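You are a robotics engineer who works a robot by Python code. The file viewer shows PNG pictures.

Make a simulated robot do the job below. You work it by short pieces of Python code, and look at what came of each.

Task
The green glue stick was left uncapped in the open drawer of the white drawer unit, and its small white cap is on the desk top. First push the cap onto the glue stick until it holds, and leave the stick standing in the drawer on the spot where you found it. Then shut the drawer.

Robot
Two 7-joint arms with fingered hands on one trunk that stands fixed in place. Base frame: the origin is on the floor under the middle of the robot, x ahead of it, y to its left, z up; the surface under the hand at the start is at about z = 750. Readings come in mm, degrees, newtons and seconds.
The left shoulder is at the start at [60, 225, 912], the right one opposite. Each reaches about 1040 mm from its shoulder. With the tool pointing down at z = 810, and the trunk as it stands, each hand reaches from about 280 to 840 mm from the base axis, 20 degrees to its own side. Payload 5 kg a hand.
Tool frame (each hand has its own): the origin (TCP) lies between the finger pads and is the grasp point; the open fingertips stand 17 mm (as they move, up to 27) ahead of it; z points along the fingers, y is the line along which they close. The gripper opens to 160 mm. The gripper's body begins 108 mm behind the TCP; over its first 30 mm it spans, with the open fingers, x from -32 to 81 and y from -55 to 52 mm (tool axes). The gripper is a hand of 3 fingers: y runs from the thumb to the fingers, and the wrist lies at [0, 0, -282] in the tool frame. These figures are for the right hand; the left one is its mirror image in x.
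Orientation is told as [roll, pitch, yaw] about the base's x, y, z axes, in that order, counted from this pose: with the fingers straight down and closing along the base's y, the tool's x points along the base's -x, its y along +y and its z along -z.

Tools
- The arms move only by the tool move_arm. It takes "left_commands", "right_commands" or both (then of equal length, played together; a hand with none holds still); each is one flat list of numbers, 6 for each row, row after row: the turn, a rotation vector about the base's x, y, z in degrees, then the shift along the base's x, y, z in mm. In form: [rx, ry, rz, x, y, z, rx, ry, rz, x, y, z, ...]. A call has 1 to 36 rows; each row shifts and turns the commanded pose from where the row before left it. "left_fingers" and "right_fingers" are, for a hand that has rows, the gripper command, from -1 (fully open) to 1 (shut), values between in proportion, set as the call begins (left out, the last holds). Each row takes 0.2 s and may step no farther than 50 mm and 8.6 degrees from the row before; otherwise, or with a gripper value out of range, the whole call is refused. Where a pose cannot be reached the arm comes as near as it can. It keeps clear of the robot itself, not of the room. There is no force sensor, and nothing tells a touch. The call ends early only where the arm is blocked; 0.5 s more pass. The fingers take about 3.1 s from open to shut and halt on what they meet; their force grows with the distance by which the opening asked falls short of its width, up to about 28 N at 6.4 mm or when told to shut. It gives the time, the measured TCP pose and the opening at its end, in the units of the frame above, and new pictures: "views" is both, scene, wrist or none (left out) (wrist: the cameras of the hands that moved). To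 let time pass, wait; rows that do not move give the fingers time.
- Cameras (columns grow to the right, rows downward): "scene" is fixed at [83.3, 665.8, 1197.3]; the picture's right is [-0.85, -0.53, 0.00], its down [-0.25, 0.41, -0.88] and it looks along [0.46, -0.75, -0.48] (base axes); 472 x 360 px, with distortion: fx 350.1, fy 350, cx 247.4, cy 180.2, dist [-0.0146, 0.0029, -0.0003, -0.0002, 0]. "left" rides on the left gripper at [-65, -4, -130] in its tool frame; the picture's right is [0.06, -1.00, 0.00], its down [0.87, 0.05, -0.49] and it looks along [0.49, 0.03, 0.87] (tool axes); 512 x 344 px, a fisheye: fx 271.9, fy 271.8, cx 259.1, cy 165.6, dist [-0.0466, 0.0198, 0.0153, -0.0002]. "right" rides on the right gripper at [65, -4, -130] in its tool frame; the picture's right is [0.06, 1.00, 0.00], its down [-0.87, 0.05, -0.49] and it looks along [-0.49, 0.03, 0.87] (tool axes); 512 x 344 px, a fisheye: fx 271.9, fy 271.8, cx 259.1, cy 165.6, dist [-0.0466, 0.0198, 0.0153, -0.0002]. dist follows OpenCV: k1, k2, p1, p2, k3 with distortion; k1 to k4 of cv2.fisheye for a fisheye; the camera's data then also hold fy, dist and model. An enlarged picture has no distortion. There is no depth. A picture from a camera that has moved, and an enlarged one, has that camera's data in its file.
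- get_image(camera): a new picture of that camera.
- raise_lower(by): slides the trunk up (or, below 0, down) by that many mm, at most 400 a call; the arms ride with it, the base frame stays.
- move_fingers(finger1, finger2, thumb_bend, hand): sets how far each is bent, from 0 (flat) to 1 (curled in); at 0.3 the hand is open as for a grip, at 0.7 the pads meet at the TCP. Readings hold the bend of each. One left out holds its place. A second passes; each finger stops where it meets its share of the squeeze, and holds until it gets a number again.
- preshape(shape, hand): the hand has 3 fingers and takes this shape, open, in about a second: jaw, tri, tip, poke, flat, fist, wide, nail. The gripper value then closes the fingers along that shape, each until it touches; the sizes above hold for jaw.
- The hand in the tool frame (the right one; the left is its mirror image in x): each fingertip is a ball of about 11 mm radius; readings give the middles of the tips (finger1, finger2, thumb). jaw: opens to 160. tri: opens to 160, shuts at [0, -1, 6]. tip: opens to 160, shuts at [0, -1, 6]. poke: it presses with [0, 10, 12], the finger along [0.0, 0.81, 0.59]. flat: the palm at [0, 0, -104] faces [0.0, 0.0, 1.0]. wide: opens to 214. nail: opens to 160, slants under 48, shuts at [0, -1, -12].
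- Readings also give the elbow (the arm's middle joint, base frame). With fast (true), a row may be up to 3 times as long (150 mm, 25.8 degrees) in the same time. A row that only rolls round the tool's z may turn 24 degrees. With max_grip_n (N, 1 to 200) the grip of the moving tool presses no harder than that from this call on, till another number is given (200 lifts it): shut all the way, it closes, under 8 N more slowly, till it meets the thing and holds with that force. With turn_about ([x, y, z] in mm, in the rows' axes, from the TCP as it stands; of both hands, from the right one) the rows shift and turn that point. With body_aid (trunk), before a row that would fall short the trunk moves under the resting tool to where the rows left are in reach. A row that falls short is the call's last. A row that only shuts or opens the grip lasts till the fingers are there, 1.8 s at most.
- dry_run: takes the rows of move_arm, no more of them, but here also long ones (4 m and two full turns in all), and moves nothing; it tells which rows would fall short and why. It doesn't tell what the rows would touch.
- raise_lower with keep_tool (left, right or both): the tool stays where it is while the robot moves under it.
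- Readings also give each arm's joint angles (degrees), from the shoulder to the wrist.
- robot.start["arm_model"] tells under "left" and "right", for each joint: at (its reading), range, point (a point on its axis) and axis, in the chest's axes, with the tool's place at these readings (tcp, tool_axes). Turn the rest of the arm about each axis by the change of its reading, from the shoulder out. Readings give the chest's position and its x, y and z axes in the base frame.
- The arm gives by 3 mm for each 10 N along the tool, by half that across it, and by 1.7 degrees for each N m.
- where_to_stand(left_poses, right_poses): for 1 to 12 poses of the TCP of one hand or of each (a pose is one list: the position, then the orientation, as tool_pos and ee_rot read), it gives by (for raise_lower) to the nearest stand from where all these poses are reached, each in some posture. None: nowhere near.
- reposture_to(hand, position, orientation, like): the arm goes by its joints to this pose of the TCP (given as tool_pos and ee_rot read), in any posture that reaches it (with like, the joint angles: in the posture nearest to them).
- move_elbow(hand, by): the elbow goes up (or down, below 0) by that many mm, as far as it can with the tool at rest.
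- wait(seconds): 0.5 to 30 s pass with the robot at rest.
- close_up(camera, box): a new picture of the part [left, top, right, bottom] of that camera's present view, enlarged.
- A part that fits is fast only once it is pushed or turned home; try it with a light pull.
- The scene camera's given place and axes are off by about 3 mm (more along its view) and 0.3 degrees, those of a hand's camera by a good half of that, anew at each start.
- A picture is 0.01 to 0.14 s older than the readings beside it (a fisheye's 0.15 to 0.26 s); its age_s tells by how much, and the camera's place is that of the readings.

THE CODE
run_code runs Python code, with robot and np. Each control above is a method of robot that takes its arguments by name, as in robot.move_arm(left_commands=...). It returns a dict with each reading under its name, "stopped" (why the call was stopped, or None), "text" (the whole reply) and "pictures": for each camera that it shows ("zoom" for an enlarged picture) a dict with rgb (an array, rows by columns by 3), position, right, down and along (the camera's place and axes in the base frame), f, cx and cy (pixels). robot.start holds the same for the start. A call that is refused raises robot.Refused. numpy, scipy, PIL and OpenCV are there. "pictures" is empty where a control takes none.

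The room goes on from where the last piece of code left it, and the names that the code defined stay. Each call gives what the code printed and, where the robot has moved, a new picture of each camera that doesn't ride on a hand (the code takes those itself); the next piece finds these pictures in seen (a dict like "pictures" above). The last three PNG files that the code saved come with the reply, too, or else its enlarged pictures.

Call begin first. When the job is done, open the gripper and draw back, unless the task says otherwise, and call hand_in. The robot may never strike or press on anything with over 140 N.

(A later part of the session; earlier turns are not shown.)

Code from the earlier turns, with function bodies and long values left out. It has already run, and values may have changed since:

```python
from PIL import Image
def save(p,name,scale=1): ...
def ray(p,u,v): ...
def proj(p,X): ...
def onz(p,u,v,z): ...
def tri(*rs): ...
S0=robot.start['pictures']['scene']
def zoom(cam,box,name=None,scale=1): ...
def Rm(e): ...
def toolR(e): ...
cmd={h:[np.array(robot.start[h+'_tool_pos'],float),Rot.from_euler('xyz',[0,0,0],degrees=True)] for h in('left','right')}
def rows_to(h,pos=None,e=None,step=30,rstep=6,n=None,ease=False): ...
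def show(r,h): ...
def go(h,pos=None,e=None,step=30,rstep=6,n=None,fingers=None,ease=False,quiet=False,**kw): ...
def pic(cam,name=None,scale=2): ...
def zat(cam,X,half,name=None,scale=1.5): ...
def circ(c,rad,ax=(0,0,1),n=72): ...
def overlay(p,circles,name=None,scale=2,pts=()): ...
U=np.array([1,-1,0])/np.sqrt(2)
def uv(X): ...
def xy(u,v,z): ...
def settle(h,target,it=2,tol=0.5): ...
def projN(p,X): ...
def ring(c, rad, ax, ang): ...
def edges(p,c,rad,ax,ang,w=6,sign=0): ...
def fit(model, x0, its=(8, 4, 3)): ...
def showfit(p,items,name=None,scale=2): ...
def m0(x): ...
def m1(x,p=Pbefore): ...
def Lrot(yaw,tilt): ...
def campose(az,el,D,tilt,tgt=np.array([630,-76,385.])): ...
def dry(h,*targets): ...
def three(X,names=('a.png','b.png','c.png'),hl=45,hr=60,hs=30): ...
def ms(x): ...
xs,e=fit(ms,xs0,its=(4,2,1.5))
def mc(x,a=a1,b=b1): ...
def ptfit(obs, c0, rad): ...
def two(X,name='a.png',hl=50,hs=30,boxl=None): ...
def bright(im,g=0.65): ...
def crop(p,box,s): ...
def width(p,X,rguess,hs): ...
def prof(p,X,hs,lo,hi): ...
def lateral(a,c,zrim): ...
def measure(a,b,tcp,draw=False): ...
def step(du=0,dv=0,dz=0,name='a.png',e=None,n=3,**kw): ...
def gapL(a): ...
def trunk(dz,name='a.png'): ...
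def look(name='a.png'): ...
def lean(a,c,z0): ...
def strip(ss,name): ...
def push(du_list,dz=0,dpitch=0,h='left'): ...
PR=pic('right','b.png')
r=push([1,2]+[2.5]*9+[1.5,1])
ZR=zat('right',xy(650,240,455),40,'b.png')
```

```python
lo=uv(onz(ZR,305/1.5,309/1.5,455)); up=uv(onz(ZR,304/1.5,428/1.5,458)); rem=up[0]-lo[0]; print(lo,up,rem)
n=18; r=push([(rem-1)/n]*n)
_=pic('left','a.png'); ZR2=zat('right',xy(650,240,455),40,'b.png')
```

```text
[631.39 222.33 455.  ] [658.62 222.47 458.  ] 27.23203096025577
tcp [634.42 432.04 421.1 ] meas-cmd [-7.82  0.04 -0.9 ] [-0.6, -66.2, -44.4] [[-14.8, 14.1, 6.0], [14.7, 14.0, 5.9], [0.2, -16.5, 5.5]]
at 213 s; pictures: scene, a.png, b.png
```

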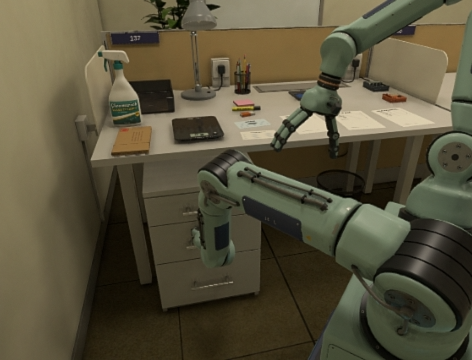

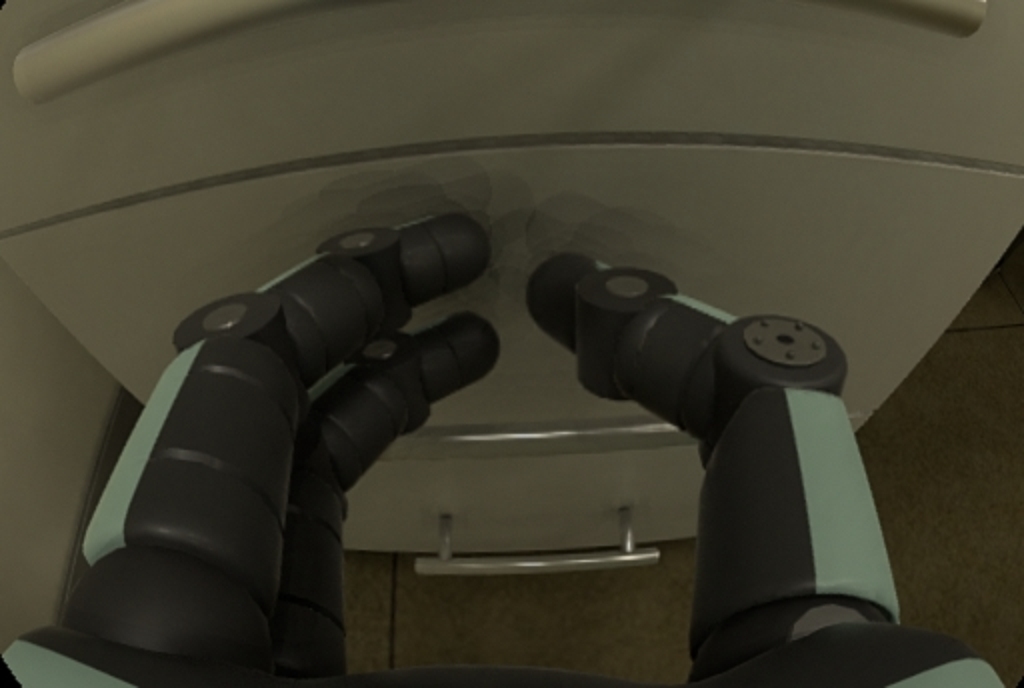

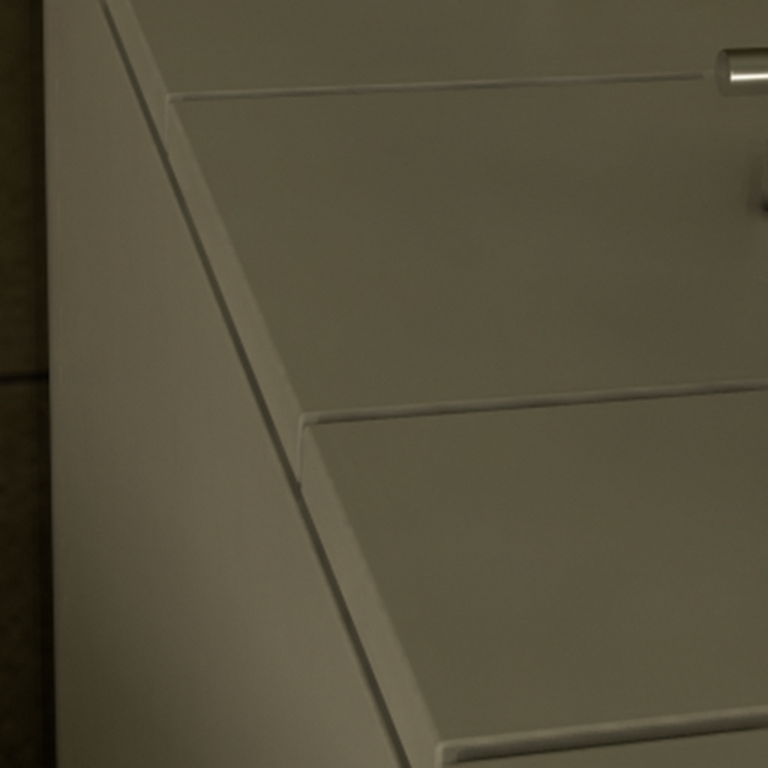

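```python
r=push([0.7]*3)
ZR3=zat('right',xy(650,240,455),40)
r=go('left',cmd['left'][0]-U*20,step=4)
r=go('left',cmd['left'][0]-U*150+[0,0,40],step=20,ease=True)
robot.wait(seconds=2)
ZR4=zat('right',xy(650,240,455),40)
Image.fromarray(np.hstack([crop(p,(80,30,280,360),2.5) for p in (ZR2,ZR3,ZR4)])).save('a.png')
_=pic('left','b.png')
```

```text
tcp [634.2  432.54 421.2 ] meas-cmd [-10.13   0.54  -0.8 ] [-0.7, -66.1, -44.3] [[-14.8, 14.1, 6.0], [14.7, 14.0, 5.9], [0.2, -16.5, 5.5]]
left t 215.5 pos [742.7, -134.3, 423.2] rot [-0.4, -66.1, -44.6] w 8.1 stopped None
left t 218.2 pos [635.8, -26.7, 461.9] rot [-0.3, -65.9, -44.7] w 8.1 stopped None
at 220 s; pictures: scene, a.png, b.png
```

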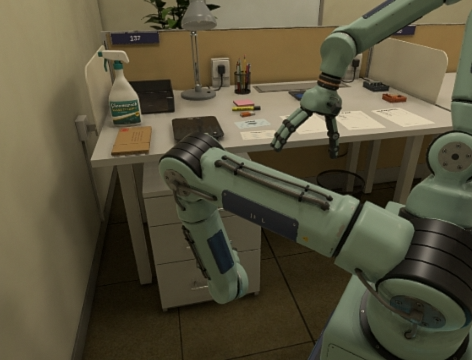

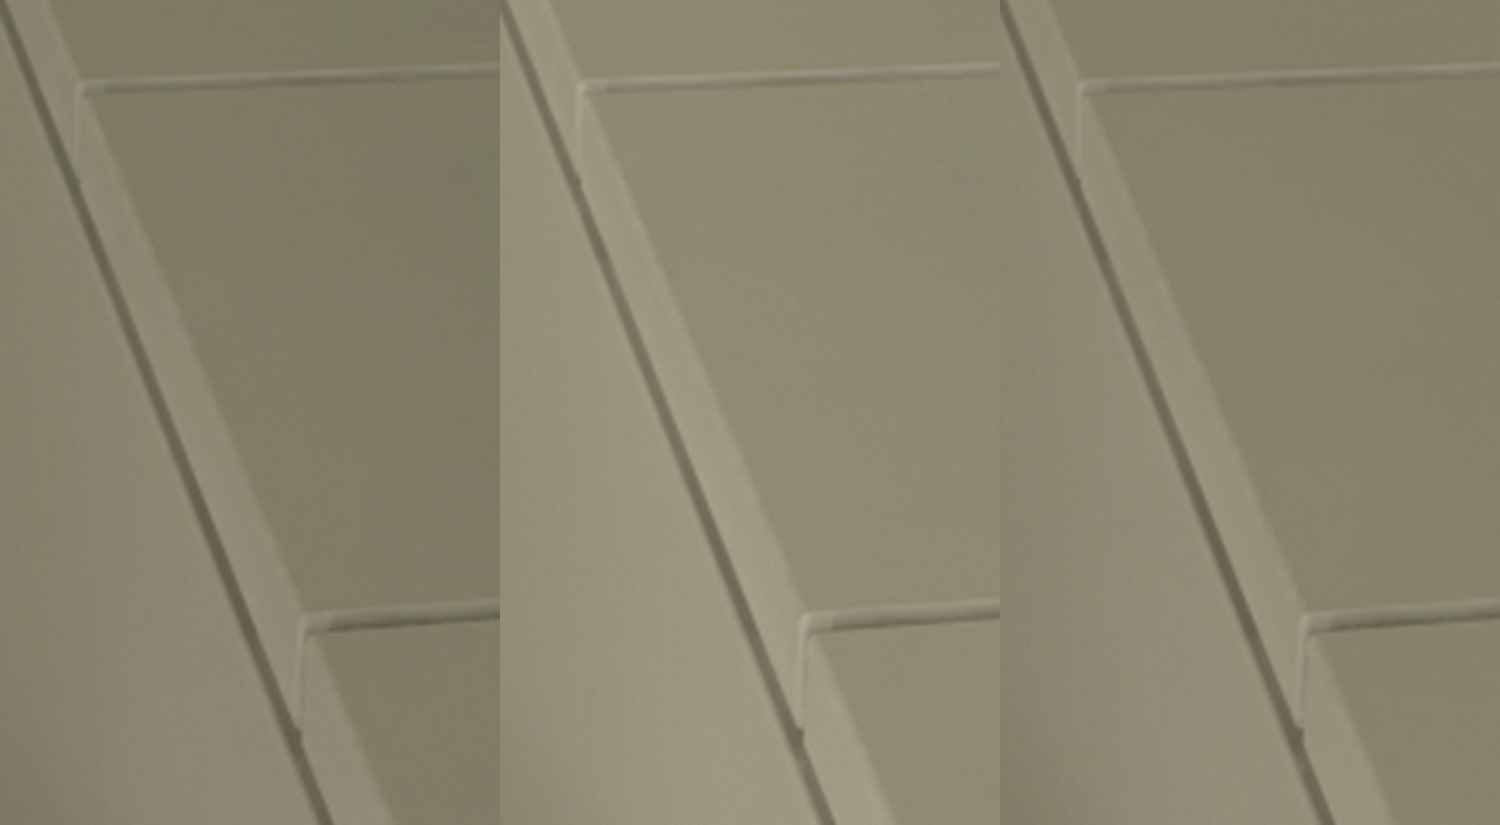

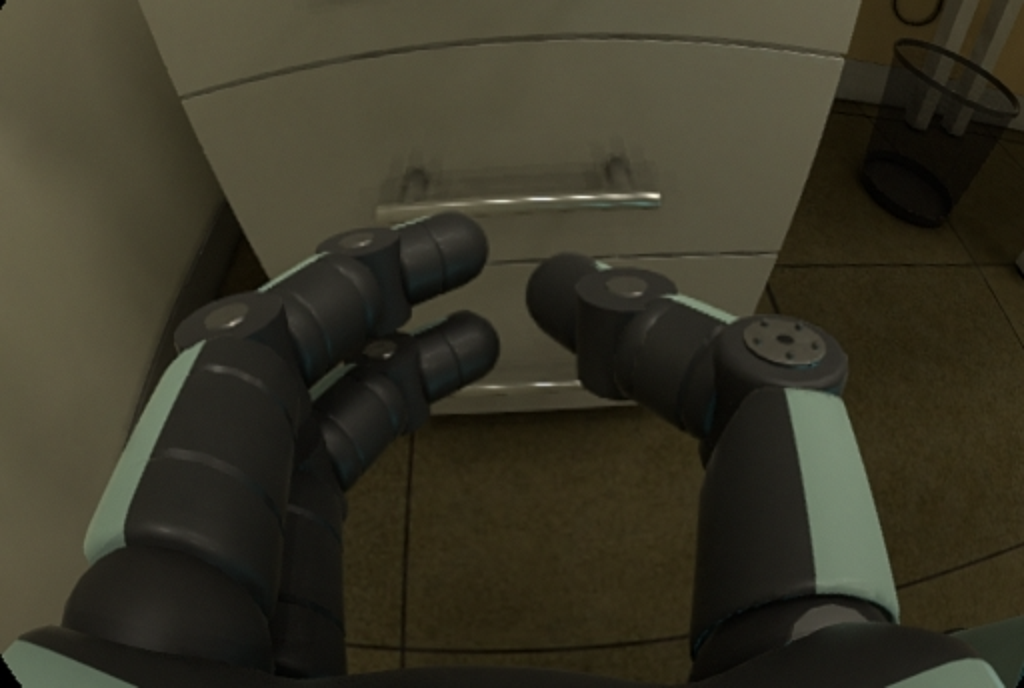

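```python
t=dry('left',(xy(380,520,700),[0,-15,-30]),(xy(330,560,900),[0,0,0]))
if 'every row' in t:
    r=go('left',xy(380,520,700),[0,-15,-30],fingers=-1,step=25)
    r=go('left',xy(330,560,900),[0,0,0],step=25)
else:
    r=go('left',cmd['left'][0]-U*60+[0,0,100],fingers=-1,step=15)
r=robot.wait(seconds=1); print(r['left_grip_width'],r['right_grip_width'])
SF=pic('scene')
Image.fromarray(np.hstack([crop(S0,(60,30,400,360),2.2),crop(SF,(60,30,400,360),2.2)])).save('a.png')
_=zoom('scene',[190,100,290,170],'b.png',1.5)
```

```text
every row is in reach
left fingertips at the last pose, as now bent (base frame): [[640.0, 180.0, 893.0], [610.0, 179.0, 894.0], [625.0, 149.0, 895.0]]
left t 222.9 pos [630.9, 100.5, 699.3] rot [0.1, -14.8, -29.8] w 158.6 stopped None
left t 225.3 pos [625.0, 163.5, 899.5] rot [-0.2, 0.1, 0.1] w 159.8 stopped None
159.8 159.7
at 226 s; pictures: scene, a.png, b.png
```

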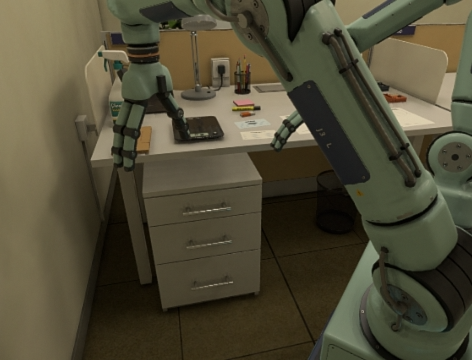

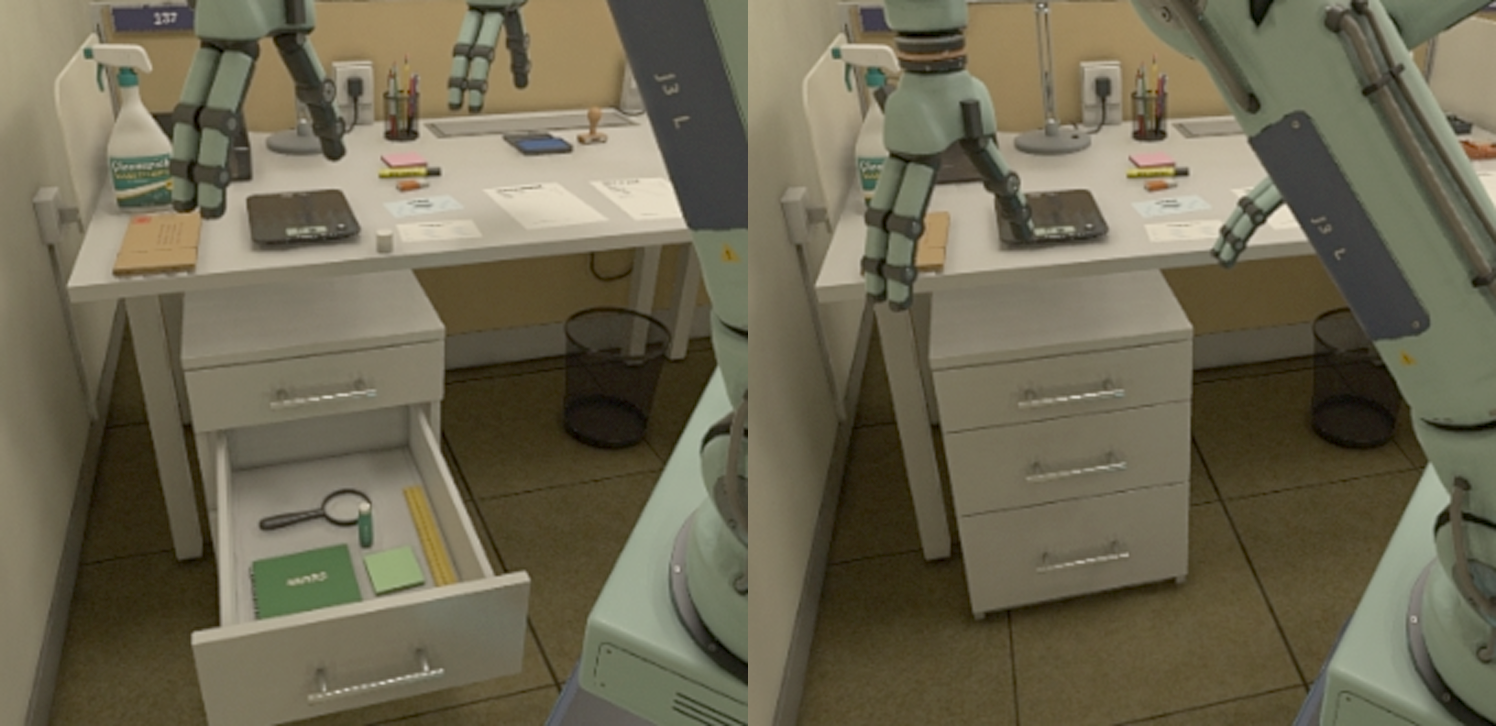

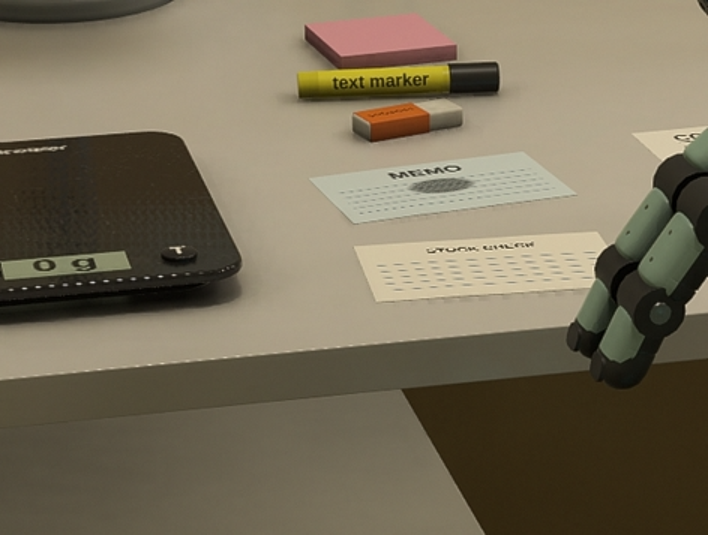

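Request:
hand_in()

```text
Handed in.
```

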